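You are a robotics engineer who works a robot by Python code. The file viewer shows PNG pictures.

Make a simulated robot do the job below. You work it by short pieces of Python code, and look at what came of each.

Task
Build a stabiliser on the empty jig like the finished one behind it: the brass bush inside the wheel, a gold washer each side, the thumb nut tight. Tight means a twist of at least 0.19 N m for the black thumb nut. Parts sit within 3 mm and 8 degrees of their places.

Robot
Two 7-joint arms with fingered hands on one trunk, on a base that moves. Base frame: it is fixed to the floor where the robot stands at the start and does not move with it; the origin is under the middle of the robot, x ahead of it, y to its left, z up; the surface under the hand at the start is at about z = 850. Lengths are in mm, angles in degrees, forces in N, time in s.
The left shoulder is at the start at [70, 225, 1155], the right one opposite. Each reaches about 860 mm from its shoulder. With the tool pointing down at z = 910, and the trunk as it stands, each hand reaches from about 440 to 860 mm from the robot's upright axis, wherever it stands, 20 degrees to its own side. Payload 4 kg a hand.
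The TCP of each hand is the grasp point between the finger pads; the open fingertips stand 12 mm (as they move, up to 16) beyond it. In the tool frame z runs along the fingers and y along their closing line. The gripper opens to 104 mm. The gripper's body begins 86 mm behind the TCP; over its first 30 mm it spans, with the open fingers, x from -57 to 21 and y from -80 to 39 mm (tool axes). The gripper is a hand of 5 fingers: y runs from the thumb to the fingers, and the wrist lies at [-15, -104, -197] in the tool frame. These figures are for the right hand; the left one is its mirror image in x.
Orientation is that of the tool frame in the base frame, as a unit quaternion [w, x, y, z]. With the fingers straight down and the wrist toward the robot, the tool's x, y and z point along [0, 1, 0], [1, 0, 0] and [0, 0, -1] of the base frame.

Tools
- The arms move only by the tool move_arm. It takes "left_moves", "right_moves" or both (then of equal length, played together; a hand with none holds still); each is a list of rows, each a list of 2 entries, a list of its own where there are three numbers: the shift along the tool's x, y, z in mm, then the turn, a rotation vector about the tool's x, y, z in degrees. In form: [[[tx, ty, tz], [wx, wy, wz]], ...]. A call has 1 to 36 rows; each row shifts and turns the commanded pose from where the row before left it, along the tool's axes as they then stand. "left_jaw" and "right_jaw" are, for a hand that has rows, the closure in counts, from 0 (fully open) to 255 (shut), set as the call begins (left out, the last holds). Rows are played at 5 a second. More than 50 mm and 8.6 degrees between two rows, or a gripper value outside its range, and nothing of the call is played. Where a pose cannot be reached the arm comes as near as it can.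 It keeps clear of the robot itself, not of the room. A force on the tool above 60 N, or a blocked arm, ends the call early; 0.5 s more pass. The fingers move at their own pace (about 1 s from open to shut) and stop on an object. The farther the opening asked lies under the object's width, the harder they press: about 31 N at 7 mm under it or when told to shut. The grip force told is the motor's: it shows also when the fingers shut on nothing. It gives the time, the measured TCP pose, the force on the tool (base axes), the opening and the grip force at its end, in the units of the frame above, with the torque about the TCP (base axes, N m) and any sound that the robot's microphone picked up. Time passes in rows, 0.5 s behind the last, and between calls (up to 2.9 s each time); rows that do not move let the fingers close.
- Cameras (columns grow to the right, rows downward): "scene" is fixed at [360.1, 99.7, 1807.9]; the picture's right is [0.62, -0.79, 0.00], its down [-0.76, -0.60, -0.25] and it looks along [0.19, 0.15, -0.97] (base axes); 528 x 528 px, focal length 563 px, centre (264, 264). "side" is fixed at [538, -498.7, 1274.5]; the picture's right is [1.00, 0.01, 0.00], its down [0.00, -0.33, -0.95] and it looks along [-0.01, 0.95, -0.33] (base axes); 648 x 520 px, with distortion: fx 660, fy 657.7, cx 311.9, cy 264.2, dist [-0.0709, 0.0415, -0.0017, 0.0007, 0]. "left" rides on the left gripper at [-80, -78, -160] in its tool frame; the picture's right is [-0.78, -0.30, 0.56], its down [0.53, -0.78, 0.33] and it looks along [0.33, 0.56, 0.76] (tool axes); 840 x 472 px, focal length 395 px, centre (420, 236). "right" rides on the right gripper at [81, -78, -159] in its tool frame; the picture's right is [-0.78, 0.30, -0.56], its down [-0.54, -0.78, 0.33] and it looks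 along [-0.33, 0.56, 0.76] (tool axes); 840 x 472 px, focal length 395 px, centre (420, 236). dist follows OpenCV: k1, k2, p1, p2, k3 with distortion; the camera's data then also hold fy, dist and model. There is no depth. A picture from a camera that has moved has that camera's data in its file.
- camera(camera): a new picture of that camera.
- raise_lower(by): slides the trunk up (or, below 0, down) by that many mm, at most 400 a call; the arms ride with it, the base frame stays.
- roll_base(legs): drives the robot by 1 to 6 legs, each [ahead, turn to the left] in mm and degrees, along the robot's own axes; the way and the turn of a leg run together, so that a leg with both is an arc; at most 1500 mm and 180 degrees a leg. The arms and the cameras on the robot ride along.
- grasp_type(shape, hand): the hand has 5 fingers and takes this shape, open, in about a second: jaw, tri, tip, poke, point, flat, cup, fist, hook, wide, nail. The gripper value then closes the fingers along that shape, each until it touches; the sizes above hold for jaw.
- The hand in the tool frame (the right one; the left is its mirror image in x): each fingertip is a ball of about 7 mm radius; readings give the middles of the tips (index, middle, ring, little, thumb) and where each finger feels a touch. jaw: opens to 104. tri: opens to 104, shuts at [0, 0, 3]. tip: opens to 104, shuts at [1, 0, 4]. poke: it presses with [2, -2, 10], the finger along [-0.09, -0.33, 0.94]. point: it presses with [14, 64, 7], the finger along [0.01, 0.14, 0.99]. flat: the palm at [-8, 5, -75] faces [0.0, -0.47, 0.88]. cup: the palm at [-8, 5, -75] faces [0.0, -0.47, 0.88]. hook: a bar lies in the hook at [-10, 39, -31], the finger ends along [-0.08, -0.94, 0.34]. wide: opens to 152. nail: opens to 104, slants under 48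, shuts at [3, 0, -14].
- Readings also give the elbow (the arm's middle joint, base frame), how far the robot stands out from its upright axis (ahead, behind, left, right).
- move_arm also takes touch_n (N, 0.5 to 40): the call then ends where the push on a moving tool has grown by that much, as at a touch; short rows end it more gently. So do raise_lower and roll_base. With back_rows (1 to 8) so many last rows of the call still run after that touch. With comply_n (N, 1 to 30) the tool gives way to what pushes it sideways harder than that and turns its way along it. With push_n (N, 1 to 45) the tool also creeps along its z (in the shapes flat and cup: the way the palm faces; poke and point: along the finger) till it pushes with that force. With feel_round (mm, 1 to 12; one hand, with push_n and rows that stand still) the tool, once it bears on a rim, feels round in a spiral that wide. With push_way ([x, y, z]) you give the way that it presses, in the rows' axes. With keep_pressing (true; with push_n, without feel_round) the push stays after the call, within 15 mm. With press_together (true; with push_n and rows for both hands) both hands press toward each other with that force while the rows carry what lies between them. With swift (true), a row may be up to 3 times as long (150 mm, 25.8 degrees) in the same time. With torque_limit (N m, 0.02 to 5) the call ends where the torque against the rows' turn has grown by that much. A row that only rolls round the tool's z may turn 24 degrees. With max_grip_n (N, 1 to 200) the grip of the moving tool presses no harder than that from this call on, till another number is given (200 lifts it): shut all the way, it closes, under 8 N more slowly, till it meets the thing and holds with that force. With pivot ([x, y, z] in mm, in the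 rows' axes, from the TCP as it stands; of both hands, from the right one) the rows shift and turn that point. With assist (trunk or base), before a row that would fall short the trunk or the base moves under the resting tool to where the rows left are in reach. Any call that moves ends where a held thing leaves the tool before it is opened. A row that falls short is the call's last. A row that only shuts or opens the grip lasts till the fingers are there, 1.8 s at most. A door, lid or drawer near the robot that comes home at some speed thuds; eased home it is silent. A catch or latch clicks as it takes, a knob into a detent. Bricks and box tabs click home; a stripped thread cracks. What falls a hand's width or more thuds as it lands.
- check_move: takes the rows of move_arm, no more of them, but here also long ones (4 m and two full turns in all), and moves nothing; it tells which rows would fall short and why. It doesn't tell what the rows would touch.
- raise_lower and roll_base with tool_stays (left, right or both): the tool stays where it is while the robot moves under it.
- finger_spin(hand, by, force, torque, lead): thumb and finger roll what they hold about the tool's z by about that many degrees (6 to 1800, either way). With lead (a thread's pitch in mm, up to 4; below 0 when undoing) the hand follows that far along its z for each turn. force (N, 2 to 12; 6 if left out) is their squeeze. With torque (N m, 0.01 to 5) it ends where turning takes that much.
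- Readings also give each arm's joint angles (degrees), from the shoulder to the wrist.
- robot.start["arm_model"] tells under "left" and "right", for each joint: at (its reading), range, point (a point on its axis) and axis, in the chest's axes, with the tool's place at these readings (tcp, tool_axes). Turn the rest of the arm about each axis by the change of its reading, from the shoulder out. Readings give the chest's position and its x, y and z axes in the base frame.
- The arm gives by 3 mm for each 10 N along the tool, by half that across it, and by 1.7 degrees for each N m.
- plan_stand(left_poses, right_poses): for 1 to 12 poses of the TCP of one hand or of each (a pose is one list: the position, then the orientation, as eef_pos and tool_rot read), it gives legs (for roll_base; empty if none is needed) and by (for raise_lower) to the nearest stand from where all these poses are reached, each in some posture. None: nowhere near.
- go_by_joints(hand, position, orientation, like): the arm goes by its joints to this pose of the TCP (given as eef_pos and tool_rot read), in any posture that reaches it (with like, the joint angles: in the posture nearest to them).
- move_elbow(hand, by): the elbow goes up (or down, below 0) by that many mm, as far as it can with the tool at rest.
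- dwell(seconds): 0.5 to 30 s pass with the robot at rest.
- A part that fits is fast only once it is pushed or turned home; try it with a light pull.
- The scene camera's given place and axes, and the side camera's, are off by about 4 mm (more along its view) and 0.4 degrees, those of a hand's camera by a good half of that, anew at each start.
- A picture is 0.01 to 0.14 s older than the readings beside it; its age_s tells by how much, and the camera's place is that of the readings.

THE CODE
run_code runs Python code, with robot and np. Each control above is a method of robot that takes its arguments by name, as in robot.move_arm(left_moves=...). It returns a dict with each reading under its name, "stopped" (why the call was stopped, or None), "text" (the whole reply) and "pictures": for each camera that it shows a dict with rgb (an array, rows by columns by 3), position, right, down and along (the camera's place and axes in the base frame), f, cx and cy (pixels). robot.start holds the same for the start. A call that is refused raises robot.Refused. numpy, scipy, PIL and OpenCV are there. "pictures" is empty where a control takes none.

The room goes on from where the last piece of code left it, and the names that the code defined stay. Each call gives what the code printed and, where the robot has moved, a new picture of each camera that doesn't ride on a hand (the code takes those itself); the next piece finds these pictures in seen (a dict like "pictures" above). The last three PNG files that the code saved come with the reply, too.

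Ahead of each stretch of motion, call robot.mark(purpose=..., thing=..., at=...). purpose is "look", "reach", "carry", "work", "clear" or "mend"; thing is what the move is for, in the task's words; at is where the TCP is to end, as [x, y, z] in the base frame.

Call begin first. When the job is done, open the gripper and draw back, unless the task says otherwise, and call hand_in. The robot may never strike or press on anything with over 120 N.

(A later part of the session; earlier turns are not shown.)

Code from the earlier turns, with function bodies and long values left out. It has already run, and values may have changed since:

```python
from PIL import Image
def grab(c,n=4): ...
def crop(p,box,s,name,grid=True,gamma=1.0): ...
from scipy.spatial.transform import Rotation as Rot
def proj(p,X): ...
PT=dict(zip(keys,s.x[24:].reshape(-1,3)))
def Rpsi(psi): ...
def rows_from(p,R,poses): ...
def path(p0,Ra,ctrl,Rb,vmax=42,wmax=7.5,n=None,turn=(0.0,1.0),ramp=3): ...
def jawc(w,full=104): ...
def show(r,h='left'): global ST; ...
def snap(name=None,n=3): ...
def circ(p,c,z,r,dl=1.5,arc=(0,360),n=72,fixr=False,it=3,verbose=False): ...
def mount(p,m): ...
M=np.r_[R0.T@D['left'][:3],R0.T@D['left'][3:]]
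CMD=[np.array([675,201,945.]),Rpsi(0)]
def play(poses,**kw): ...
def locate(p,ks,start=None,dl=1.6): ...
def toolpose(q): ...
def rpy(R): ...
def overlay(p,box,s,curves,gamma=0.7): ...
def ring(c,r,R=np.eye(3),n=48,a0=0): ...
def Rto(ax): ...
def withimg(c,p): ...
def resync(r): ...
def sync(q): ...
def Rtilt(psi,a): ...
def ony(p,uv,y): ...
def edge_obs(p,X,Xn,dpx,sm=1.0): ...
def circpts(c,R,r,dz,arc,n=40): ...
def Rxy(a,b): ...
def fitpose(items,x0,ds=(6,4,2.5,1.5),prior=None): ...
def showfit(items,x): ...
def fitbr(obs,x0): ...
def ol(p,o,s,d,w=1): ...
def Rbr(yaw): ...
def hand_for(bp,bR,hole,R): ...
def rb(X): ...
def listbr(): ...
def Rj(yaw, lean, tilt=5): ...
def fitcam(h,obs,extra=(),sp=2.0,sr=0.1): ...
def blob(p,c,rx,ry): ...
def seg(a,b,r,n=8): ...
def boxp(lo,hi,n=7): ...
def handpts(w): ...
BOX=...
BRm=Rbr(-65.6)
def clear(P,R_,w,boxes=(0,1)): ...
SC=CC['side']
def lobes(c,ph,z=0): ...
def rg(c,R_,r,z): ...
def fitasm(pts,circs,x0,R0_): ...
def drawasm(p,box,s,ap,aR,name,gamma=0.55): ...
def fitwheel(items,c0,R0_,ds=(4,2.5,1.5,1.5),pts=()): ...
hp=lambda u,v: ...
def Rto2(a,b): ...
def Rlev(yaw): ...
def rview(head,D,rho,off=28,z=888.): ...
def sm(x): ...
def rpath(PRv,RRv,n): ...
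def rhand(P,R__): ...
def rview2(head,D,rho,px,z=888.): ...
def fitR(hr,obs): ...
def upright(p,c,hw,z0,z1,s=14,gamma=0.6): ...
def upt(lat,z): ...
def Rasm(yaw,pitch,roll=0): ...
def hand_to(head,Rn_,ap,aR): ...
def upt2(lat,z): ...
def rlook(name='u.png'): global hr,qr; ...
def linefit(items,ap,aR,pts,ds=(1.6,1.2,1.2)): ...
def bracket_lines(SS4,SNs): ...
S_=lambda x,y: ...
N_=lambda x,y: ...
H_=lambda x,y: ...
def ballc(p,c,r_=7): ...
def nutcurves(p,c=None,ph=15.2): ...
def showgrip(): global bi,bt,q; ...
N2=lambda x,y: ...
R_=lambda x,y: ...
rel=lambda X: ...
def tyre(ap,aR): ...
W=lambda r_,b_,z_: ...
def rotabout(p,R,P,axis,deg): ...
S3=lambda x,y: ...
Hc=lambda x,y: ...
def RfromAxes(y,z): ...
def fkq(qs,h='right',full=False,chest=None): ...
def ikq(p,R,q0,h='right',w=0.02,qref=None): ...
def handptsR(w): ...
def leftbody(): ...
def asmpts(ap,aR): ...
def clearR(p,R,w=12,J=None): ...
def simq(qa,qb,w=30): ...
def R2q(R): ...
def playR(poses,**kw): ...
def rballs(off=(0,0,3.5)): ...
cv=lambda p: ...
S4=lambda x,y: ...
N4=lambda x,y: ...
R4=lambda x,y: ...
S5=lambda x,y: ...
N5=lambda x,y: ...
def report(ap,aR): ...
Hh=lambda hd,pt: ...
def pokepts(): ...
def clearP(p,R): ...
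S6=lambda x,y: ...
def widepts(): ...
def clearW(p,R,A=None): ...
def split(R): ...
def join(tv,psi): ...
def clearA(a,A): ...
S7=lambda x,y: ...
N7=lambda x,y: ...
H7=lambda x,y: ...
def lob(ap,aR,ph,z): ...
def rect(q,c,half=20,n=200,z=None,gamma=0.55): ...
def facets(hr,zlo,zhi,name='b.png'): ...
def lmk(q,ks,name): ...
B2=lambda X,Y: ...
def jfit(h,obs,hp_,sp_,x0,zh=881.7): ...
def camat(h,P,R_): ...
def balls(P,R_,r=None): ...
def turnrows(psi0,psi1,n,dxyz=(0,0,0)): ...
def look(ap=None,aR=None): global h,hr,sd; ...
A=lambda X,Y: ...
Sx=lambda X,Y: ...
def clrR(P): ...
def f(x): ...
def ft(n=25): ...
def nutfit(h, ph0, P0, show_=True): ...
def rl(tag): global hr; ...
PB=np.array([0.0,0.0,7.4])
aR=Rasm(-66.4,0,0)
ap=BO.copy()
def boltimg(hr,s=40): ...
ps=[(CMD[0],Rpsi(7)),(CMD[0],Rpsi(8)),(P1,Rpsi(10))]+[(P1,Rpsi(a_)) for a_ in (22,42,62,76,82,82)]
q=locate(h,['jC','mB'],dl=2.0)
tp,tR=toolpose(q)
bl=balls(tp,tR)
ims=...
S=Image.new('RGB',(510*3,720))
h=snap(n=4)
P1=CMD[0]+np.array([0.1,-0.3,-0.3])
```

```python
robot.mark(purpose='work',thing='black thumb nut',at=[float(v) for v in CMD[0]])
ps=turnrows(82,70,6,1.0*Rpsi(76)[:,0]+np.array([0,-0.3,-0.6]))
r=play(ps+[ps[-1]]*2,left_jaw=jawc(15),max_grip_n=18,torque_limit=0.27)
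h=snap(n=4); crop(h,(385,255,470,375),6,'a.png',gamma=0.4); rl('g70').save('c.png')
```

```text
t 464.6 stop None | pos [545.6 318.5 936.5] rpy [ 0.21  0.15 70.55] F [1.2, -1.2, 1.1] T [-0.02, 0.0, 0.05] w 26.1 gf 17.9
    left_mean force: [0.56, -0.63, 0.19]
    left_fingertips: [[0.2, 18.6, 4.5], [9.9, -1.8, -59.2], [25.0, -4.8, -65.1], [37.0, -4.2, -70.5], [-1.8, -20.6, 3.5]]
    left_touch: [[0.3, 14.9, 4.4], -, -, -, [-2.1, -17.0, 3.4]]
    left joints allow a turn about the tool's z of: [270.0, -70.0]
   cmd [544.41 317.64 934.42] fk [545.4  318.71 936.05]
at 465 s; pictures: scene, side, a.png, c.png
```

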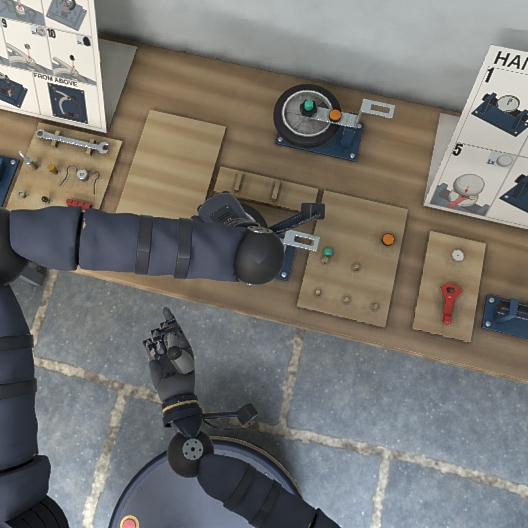

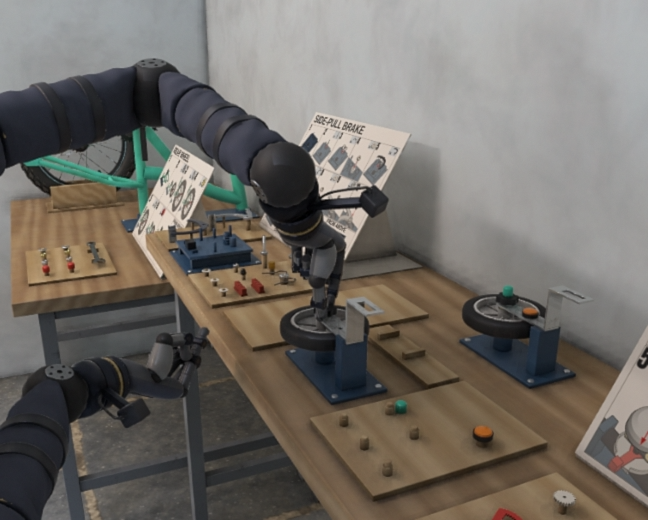

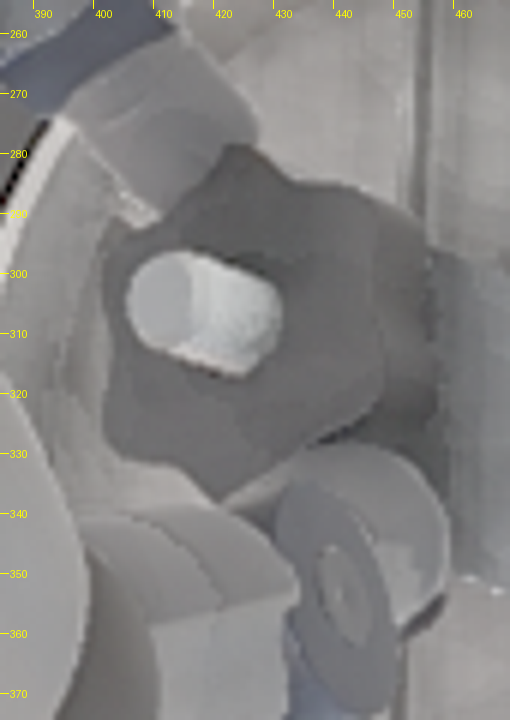

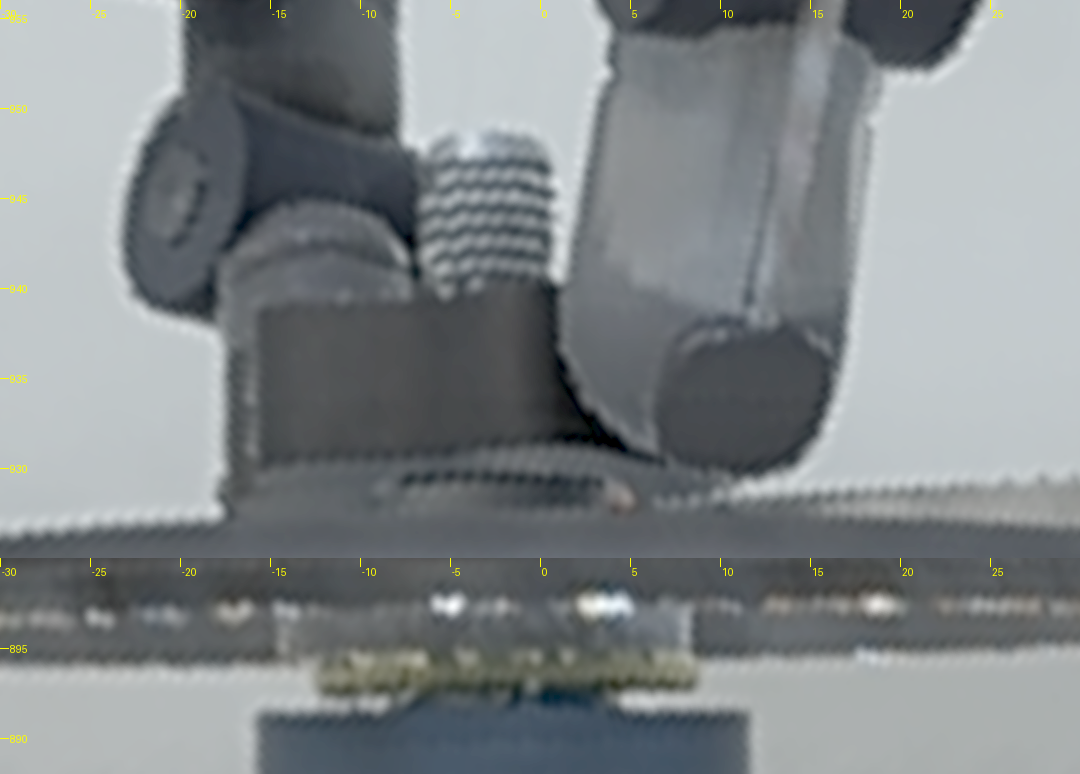

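```python
ps=turnrows(70,58,6,0.9*Rpsi(64)[:,0]+np.array([0,-0.2,-0.4]))
r=play(ps+[ps[-1]]*2,torque_limit=0.23)
h=snap(n=4); crop(h,(385,255,470,375),6,'a.png',gamma=0.4); rl('g58').save('c.png')
```

```text
t 467.9 stop None | pos [544.6 318.9 935.6] rpy [ 0.44  0.12 58.9 ] F [0.1, -0.9, -0.1] T [0.01, 0.03, 0.33] w 26.9 gf 18.1
    left_mean force: [-0.96, -0.53, 0.35]
    left_fingertips: [[-3.1, 20.5, 4.1], [9.9, -1.8, -59.2], [25.0, -4.8, -65.1], [37.0, -4.2, -70.5], [-0.6, -19.9, 2.8]]
    left_touch: [[-3.6, 16.7, 4.2], -, -, -, [-1.1, -15.1, 3.7]]
    left joints allow a turn about the tool's z of: [250.0, -80.0]
   cmd [543.6  317.83 934.02] fk [545.09 317.79 937.22]
at 468 s; pictures: scene, side, a.png, c.png
```

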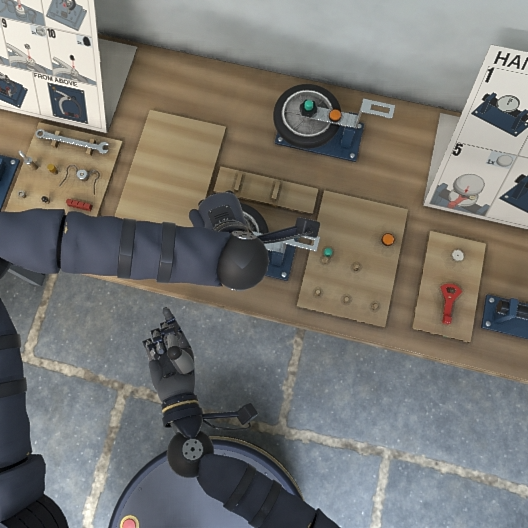

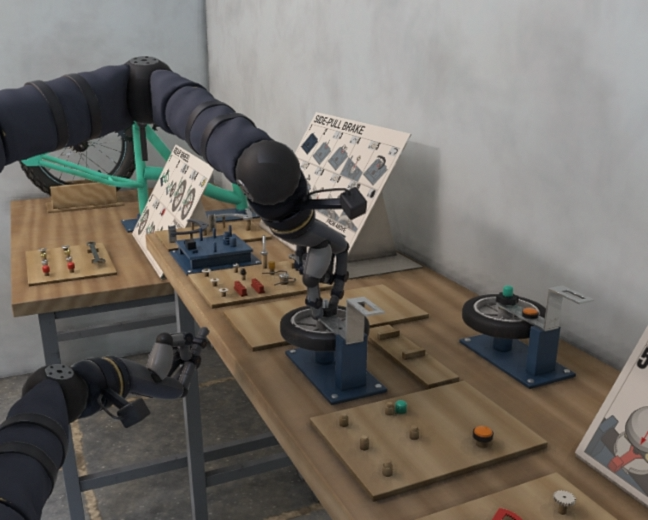

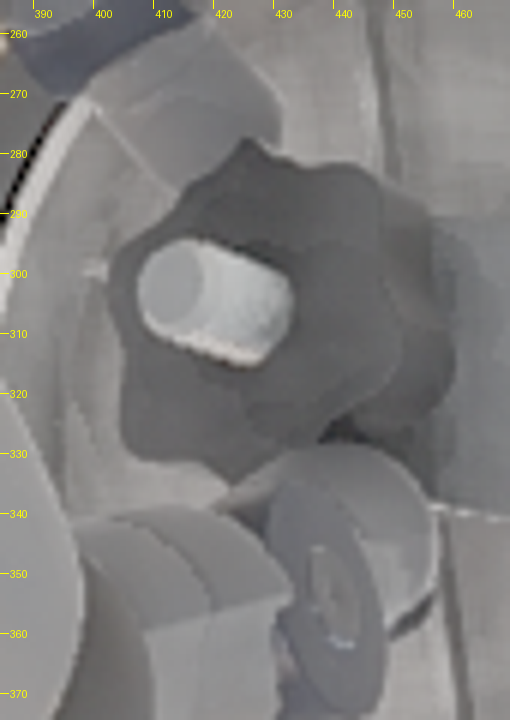

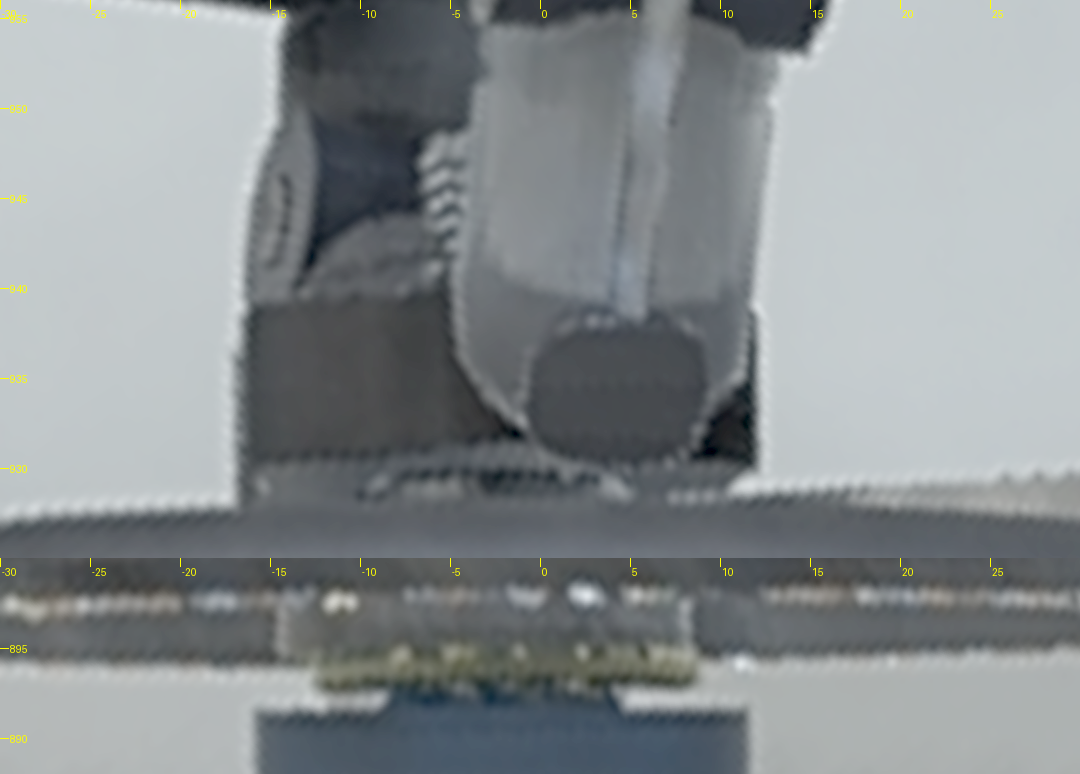

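```python
r=show(robot.dwell(seconds=0.5))
h=snap(n=4)
q=locate(h,['jC','jD'],dl=2.0); tp,tR=toolpose(q); print(tp,rpy(tR))
ims=[overlay(q,(385,255,470,375),6,[(lob(ap,np.eye(3),ph,11.4),'cyan'),(rg(ap,aR,3.4,22.1),'red')],gamma=0.4) for ph in (-22,-17,-12)]
S=Image.new('RGB',(510*3,720))
for i,im in enumerate(ims): S.paste(im,(i*510,0))
S.save('a.png')
```

```text
t 468.4 stop None | pos [544.6 318.9 935.6] rpy [ 0.44  0.12 58.9 ] F [-0.9, -1.0, 0.5] T [0.0, 0.0, 0.28] w 26.9 gf 17.6
    left_mean force: [-0.39, -0.35, 0.2]
    left_fingertips: [[-3.1, 20.5, 4.1], [9.9, -1.8, -59.2], [25.0, -4.8, -65.1], [37.0, -4.2, -70.5], [-0.6, -19.9, 2.8]]
    left_touch: [[-2.9, 16.3, 4.0], -, -, -, [-1.6, -15.0, 3.0]]
   jC [ 0.08 -0.21] 0.23;   jD [-0.39  0.15] 0.08;
  d [ 0.17  0.05 -0.51  0.   -0.    0.04] res 0.5885940488731194 tcp [547.4  319.2  935.84] cmd [543.6  317.83 934.02]
[543.96 318.77 936.16] [ 0.48  0.26 58.99]
at 468 s; pictures: scene, side, a.png
```

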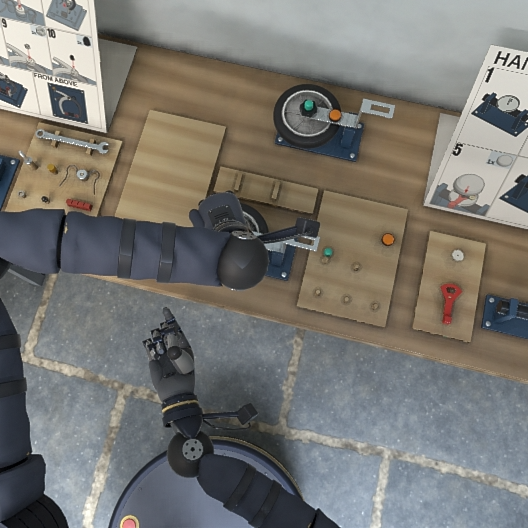

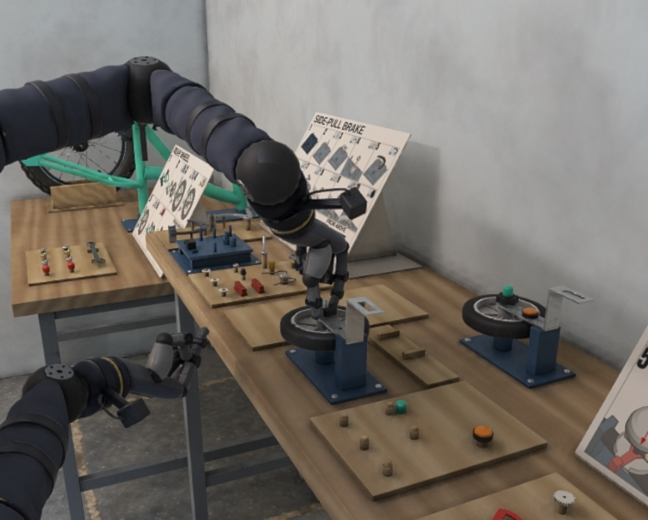

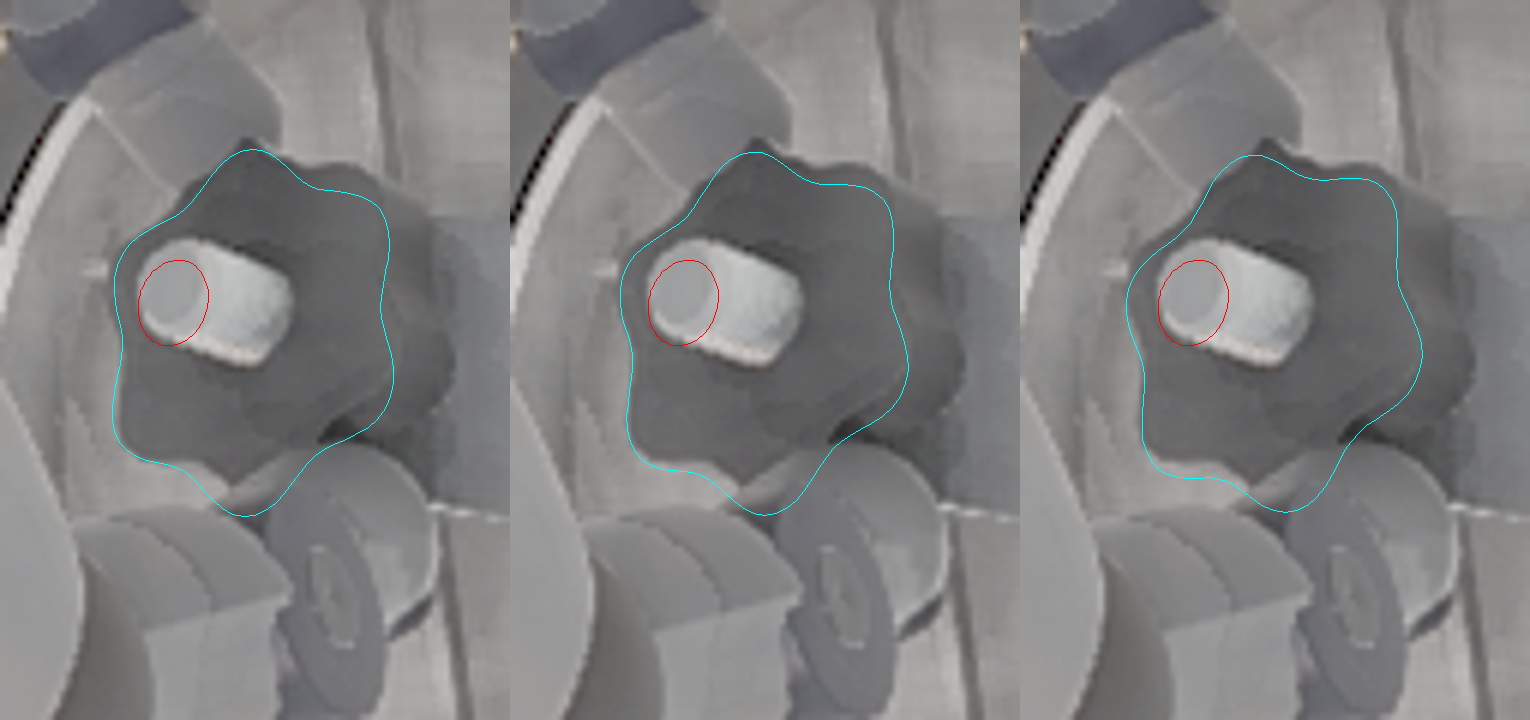

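```python
print(BOX,BRm)
st=robot.start['pictures']['scene']
S=Image.new('RGB',(1280,640)); S.paste(crop(st,(290,210,410,330),5,'t.png'),(0,0)); S.paste(crop(grab('scene',4),(290,210,410,330),5,'t.png'),(640,0)); S.save('a.png')
sd=withimg(SC,grab('side',12))
S=Image.new('RGB',(1500,1000))
S.paste(upright(sd,PT['cap'],18,848,878,s=16,gamma=0.7)[0],(0,0))
S.paste(upright(sd,PT['refl'],22,848,878,s=16,gamma=0.7)[0],(700,0))
S.paste(upright(sd,PT['mcap'],18,920,950,s=16,gamma=0.7)[0],(0,500))
S.paste(upright(sd,PT['mrefl'],22,908,938,s=16,gamma=0.7)[0],(700,500))
S.save('b.png')
```

```text
[((87, -11.7, 53), (140, 11.7, 56)), ((87, -11.7, -3), (90, 11.7, 56)), ((-12, -11.7, -3), (90, 11.7, 0)), ((70, -17.3, -66), (87.5, 17.3, 3.3)), ((-4, -4, 0), (4, 4, 22.5))] [[ 0.41  0.91  0.  ]
 [-0.91  0.41 -0.  ]
 [-0.    0.    1.  ]]
at 468 s; pictures: t.png, a.png, b.png
```

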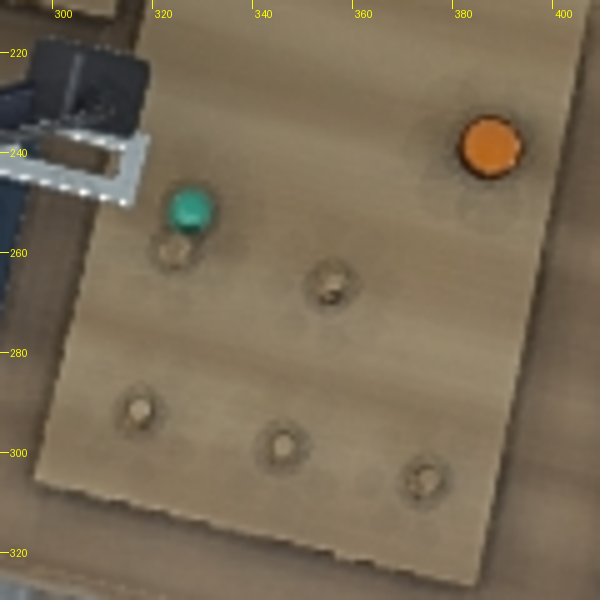

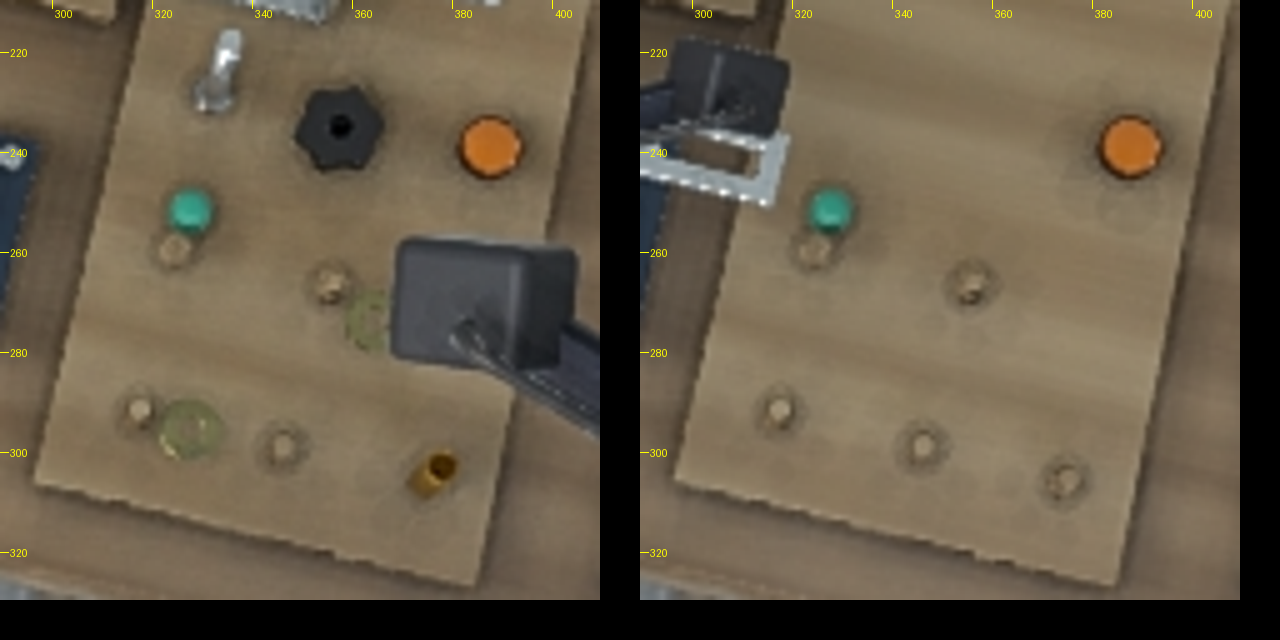

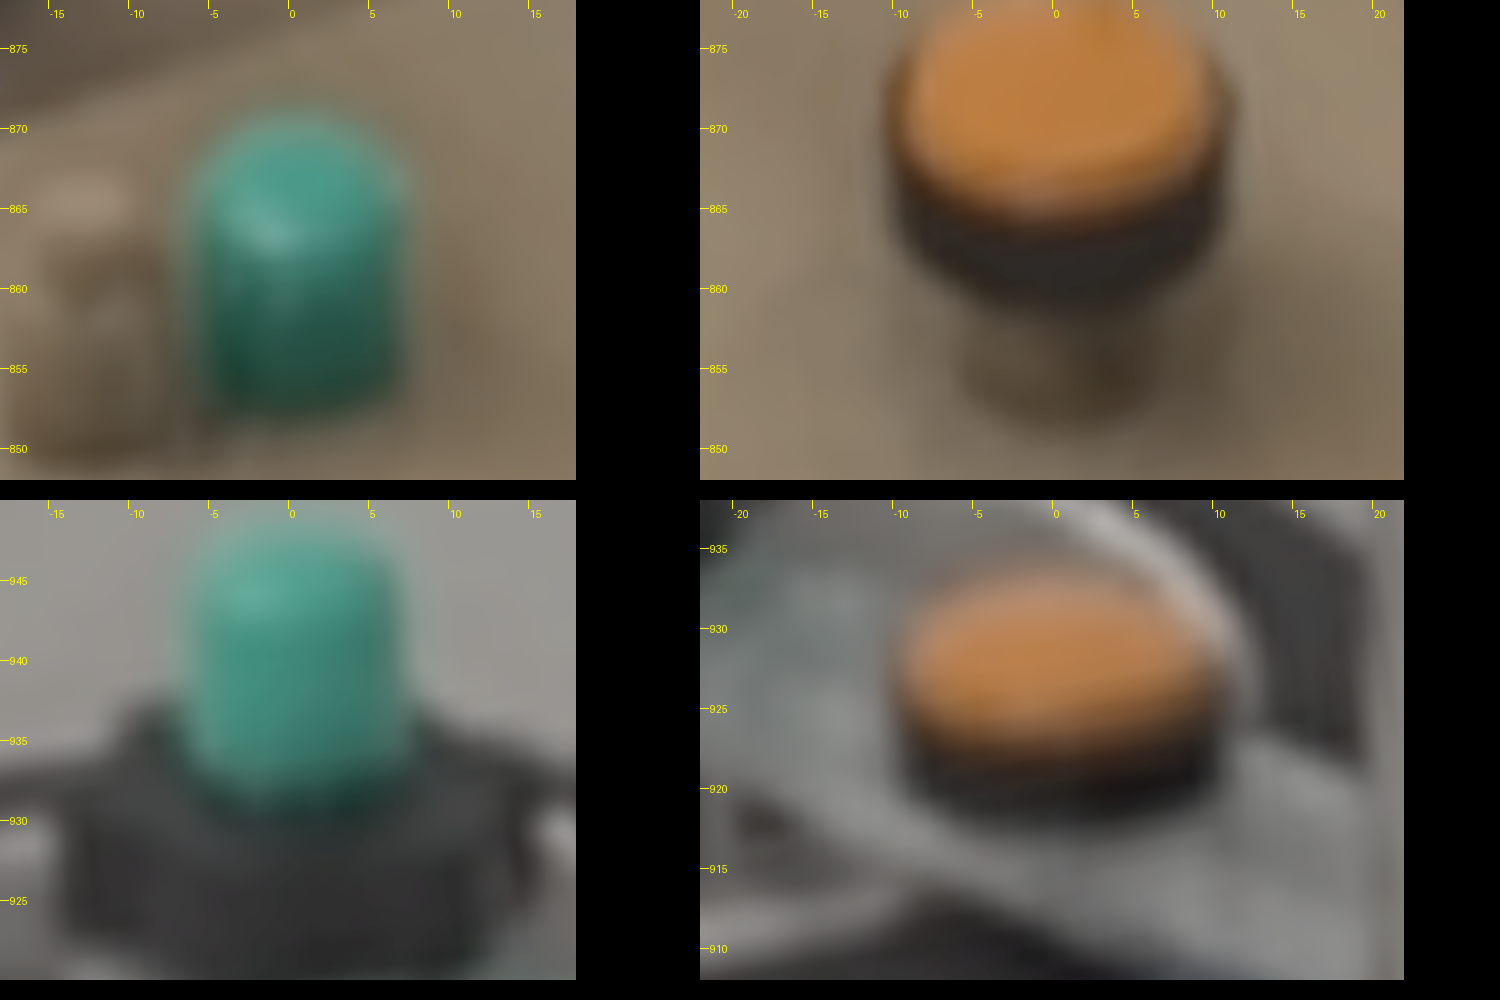

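```python
def Rlean(psi,ay,ax=0): return Rpsi(psi)@Rot.from_euler('y',ay,degrees=True).as_matrix()@Rot.from_euler('x',ax,degrees=True).as_matrix()
capc=np.array([634.0,180.8,863.8])
for psi in (-75,-60,-45,105,120):
  for ay in (0,-8,-14,8):
    Rn=Rlean(psi,ay); P=capc-Rn@PB
    b0=P+Rn@np.array([0,13.7,7.4]); b1=P+Rn@np.array([0,-13.7,7.4]); b2=P+Rn@np.array([0,20,7.4]); b3=P+Rn@np.array([0,-20,7.4])
    dp=min(np.linalg.norm((b_-PT['p4'])[:2]) for b_ in (b0,b1,b2,b3))-7-5.3
    print(psi,ay,'up dir',np.round(-Rn[:,2],2),'clear',[clear(P+np.array([0,0,dz]),Rn,26,(0,1,3)) for dz in (0,15,30,60,90,120)],'peg',round(dp,1))
```

```text
-75 0 up dir [-0. -0.  1.] clear [-0.7, 1.3, 10.7, 7.9, 6.6, 8.7] peg 7.3
-75 -8 up dir [0.13 0.04 0.99] clear [8.4, 6.1, 14.5, 14.3, 10.2, 8.5] peg 7.3
-75 -14 up dir [0.23 0.06 0.97] clear [18.8, 16.1, 21.1, 18.6, 12.9, 8.3] peg 7.3
-75 8 up dir [-0.13 -0.04  0.99] clear [-14.7, -2.2, 2.2, 0.9, 2.9, 8.9] peg 7.3
-60 0 up dir [-0. -0.  1.] clear [-11.4, -0.2, -2.4, -4.3, -2.0, 3.9] peg 5.4
-60 -8 up dir [0.12 0.07 0.99] clear [2.7, 0.0, 6.4, 2.8, 1.4, 3.7] peg 5.4
-60 -14 up dir [0.21 0.12 0.97] clear [6.9, 6.8, 13.8, 7.7, 4.0, 3.5] peg 5.4
-60 8 up dir [-0.12 -0.07  0.99] clear [-20.9, -6.2, -5.0, -11.7, -5.4, 4.1] peg 5.4
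-45 0 up dir [-0. -0.  1.] clear [-20.0, -5.9, -5.7, -12.6, -8.2, 0.0] peg 2.3
-45 -8 up dir [0.1  0.1  0.99] clear [-10.5, -0.7, -4.7, -9.7, -6.6, -0.1] peg 2.3
-45 -14 up dir [0.17 0.17 0.97] clear [-0.8, 0.0, 0.3, -4.6, -4.8, -0.2] peg 2.3
-45 8 up dir [-0.1  -0.1   0.99] clear [-21.5, -6.5, -5.0, -13.0, -8.7, 0.1] peg 2.3
105 0 up dir [-0. -0.  1.] clear [0.7, 1.3, 3.7, 5.3, 9.3, 8.7] peg 7.3
105 -8 up dir [-0.13 -0.04  0.99] clear [0.0, 0.7, 0.0, 2.4, 6.4, 8.9] peg 7.3
105 -14 up dir [-0.23 -0.06  0.97] clear [0.0, -2.7, -6.4, -2.7, 3.9, 9.1] peg 7.3
105 8 up dir [0.13 0.04 0.99] clear [0.0, 0.0, 6.9, 0.0, 11.6, 8.5] peg 7.3
120 0 up dir [-0. -0.  1.] clear [0.7, 1.3, 3.7, 0.2, 1.4, 3.9] peg 5.4
120 -8 up dir [-0.12 -0.07  0.99] clear [0.0, -2.5, -5.8, -6.8, -2.0, 4.1] peg 5.4
120 -14 up dir [-0.21 -0.12  0.97] clear [0.0, -4.0, -11.6, -11.6, -4.6, 4.2] peg 5.4
120 8 up dir [0.12 0.07 0.99] clear [0.0, 0.0, 6.0, 0.4, 4.1, 3.7] peg 5.4
at 468 s; pictures: none, as the robot has not moved
```

```python
CMD[0]=np.array([544.2,318.4,935.6]); CMD[1]=Rpsi(58)
Rn=Rlean(25,0,-2.0); reflc=np.array([715.4,112.6,869.2])
Pg=reflc-Rn@PB; Ph=Pg+np.array([0,0,24])
rel0=[(CMD[0],Rpsi(60)),(CMD[0],Rpsi(62)),(CMD[0]+np.array([0,0,1.0]),Rpsi(62))]
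ps=path(rel0[-1][0],Rpsi(62),[CMD[0]+np.array([0,0,45]),np.array([610,290,1010.]),np.array([700,160,985.]),Ph+np.array([0,0,35]),Ph],Rn,vmax=36,turn=(0.08,0.85))
print(len(ps),[clear(p_,R_n,42,(0,1,3,4)) for p_,R_n in ps])
print(robot.check_move(left_moves=rows_from(CMD[0],CMD[1],rel0+ps+[(Pg,Rn)]))['text'].split('\n')[0])
```

```text
13 [12.9, 14.8, 34.7, 20.3, 6.9, 12.6, 18.9, 41.2, 49.9, 58.5, 65.1, 62.5, 61.6]
every row is in reach
at 468 s; pictures: scene, side
```

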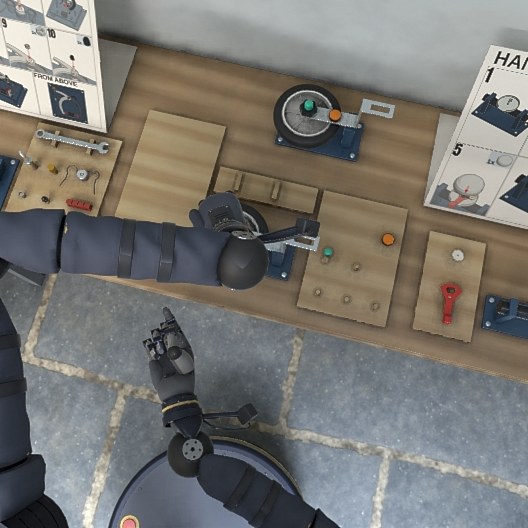

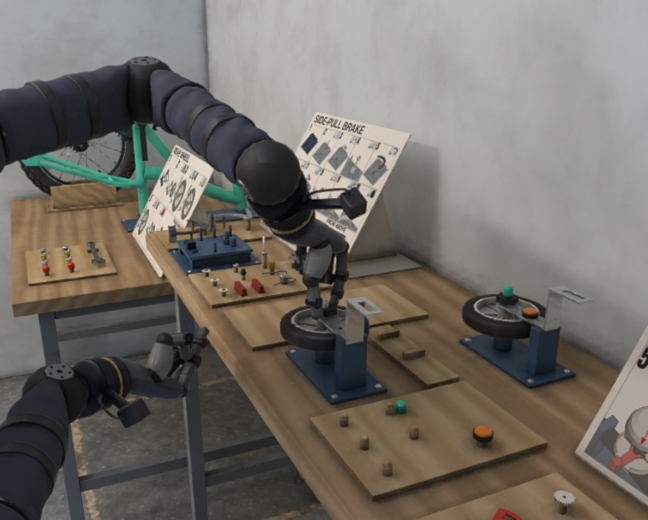

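```python
ps=path(rel0[-1][0],Rpsi(62),[CMD[0]+np.array([0,0,55]),np.array([612,305,1030.]),np.array([705,170,995.]),Ph+np.array([0,0,35]),Ph],Rn,vmax=38,turn=(0.08,0.85))
cl=[clear(p_,R_n,42,(0,1,3,4)) for p_,R_n in ps]; print(len(ps),cl)
assert min(cl)>12
robot.mark(purpose='clear',thing='black thumb nut',at=[float(v) for v in rel0[-1][0]])
r=play(rel0,left_jaw=jawc(40))
hr=grab('right',8); rl('released').save('c.png')
assert r['left_grip_width']>36
robot.mark(purpose='reach',thing='orange reflector',at=[float(v) for v in Pg])
r=play(ps+[ps[-1]])
h=snap(n=4); Image.fromarray(h['rgb']).resize((1680,944),Image.BICUBIC).save('b.png')
q=mount(h,M); print({k:np.round(proj(q,PT[k])) for k in PT})
```

```text
13 [12.8, 15.0, 36.7, 35.6, 24.9, 28.5, 29.7, 44.1, 57.3, 59.9, 65.1, 62.6, 61.6]
t 469.5 stop None | pos [544.8 319.  935.2] rpy [ 0.45  0.11 62.34] F [0.2, 0.1, 0.5] T [-0.01, -0.02, -0.02] w 39.0 gf 0.0
    left_fingertips: [[-1.3, 25.8, 3.5], [9.1, -3.1, -53.0], [24.8, -6.5, -61.0], [36.4, -8.3, -66.1], [-1.2, -28.0, 2.4]]
    left joints allow a turn about the tool's z of: [260.0, -70.0]
   cmd [544.2 318.4 936.6] fk [544.75 318.12 936.09]
t 472.6 stop None | pos [716.  113.7 900.3] rpy [-0.07 -1.81 25.16] F [-0.3, 0.7, -0.1] T [0.0, 0.02, 0.04] w 39.7 gf 0.2
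    left_fingertips: [[0.6, 27.4, 3.5], [9.6, -2.5, -46.8], [25.0, -7.1, -55.3], [36.9, -9.0, -61.9], [-1.2, -28.0, 2.4]]
    left joints allow a turn about the tool's z of: [100.0, -50.0]
   cmd [715.17 112.49 900.6 ] fk [715.38 115.04 898.81]
{'jA': array([167., 542.]), 'jB': array([160., 650.]), 'jC': array([285., 487.]), 'jD': array([293., 610.]), 'sock': array([147., 595.]), 'brB': array([281., 353.]), 'brS': array([324., 327.]), 'bolt': array([264., 381.]), 'nut': array([386., 364.]), 'refl': array([451., 317.]), 'cap': array([344., 467.]), 'w1': array([411., 632.]), 'bush': array([540., 627.]), 'p1': array([366., 647.]), 'p2': array([453., 629.]), 'p3': array([423., 464.]), 'p4': array([345., 498.]), 'FL': array([352., 731.]), 'FR': array([683., 689.]), 'BR': array([464., 209.]), 'tBL': array([298., 264.]), 'tBR': array([362., 218.]), 'tFR': array([371., 251.]), 'tFL': array([302., 298.]), 'w2': array([468., 467.]), 'hub': array([ 53., 645.]), 'mcap': array([155., 209.]), 'mrefl': array([209., 185.]), 'mB': array([228., 292.]), 'mD': array([324., 217.]), 'mC': array([315., 168.])}
at 473 s; pictures: scene, side, c.png, b.png
```

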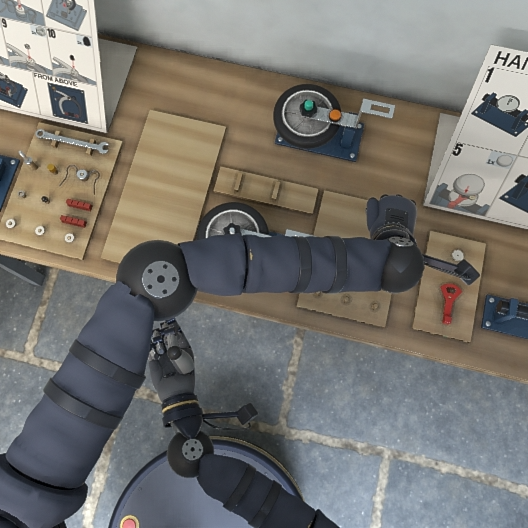

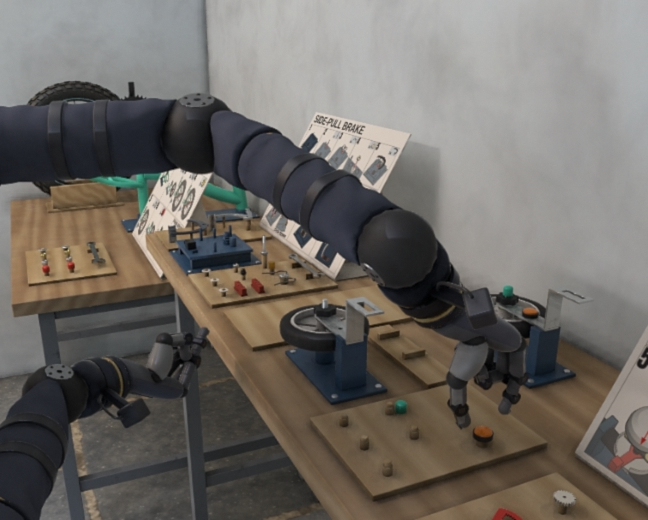

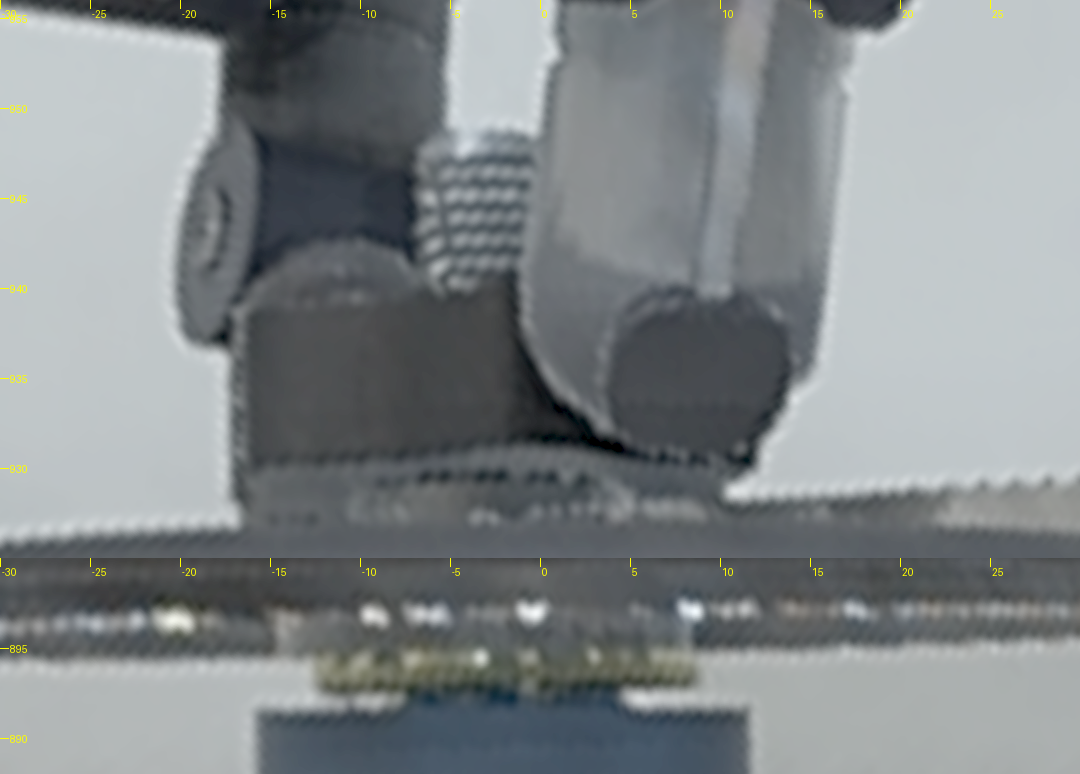

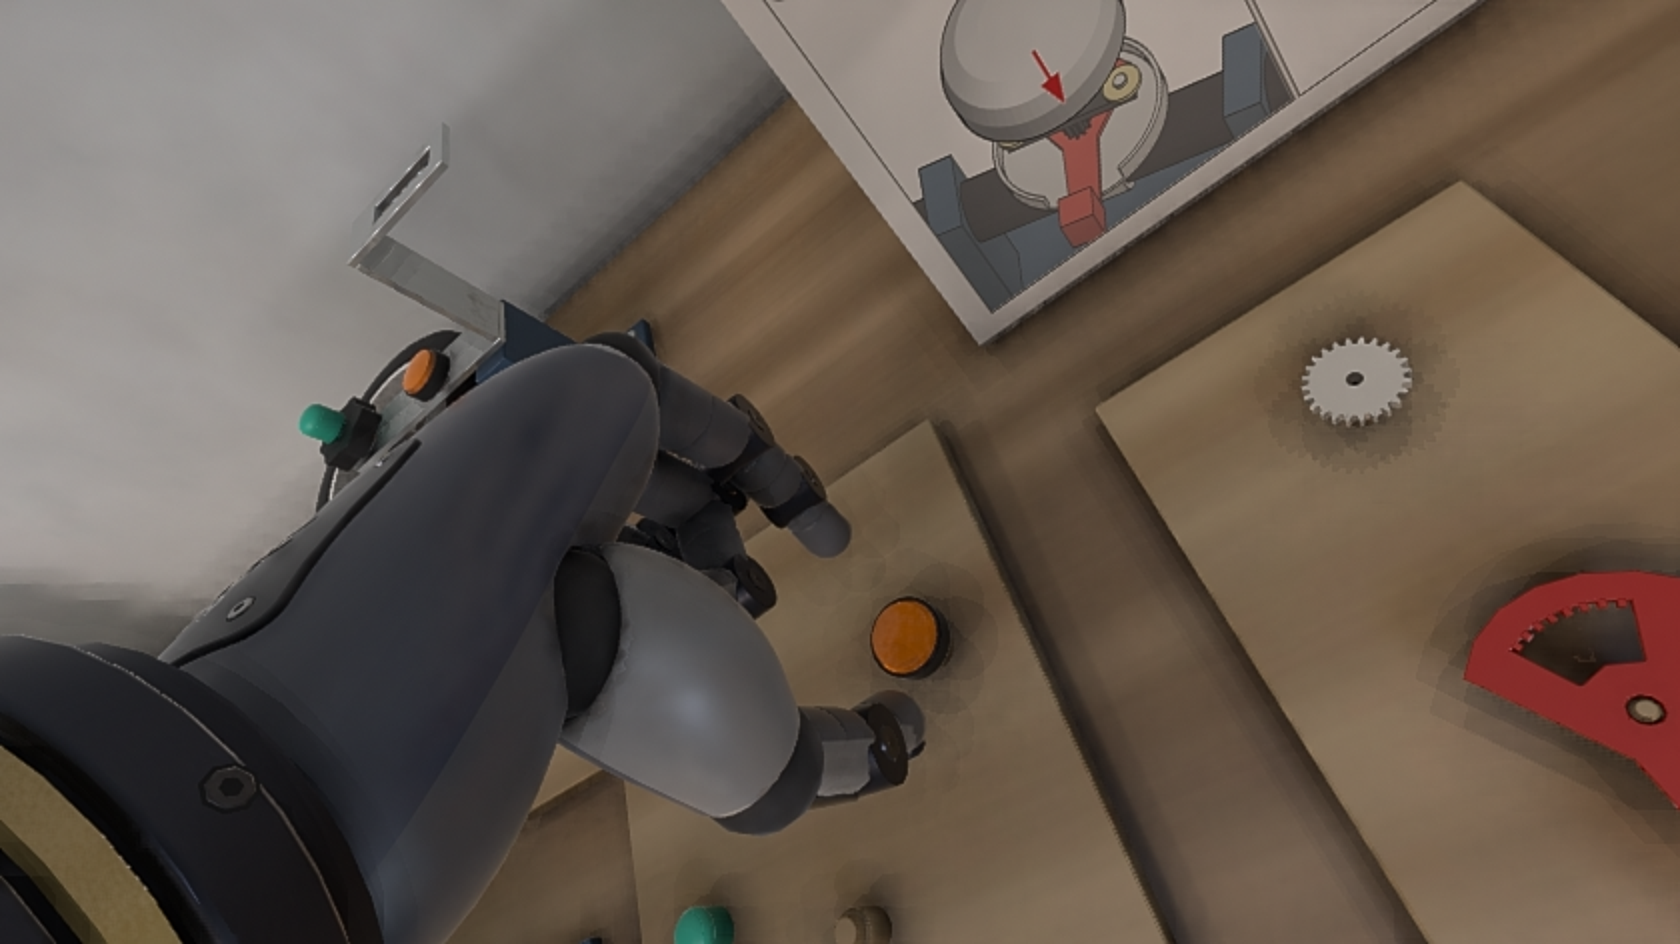

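```python
sd=withimg(SC,grab('side',12))
c,rr,e=circ(q,PT['refl'],872,9.9,2.0); print(c,rr,e)
obs=[(PT['refl'],proj(q,c)),(PT['mcap']+np.array([0,0,-1]),B2(311,419)),(PT['mrefl'],B2(418,372)),(PT['cap'],B2(697,928))]
q=fitcam(h,obs); tp,tR=toolpose(q); print(tp,rpy(tR)); bl=balls(tp,tR)
I3=np.eye(3)
overlay(q,(415,280,490,355),12,[(rg(PT['refl'],I3,9.9,0),'cyan'),(rg(PT['refl'],I3,11,-1.5),'lime'),(rg(PT['refl'],I3,11,-7),'blue')],gamma=0.45).save('a.png')
overlay(sd,(440,385,530,455),12,[(rg(PT['refl'],I3,9.9,0),'cyan'),(rg(PT['refl'],I3,11,-7),'blue')]+[(ballc(sd,b_),'yellow') for b_ in bl],gamma=0.55).save('b.png')
crop(h,(140,150,260,245),9,'c.png',gamma=0.5)
```

```text
[714.67 111.89 872.  ] 9.880882987350054 0.06305655186061543
d [ 0.78  0.62  1.09 -0.11  0.33 -0.05] res [-0.  -1.3  0.7  0.4  0.3 -0.6 -2.7  3.6]
[714.14 114.38 900.26] [ 0.09 -1.39 25.23]
at 473 s; pictures: a.png, b.png, c.png
```

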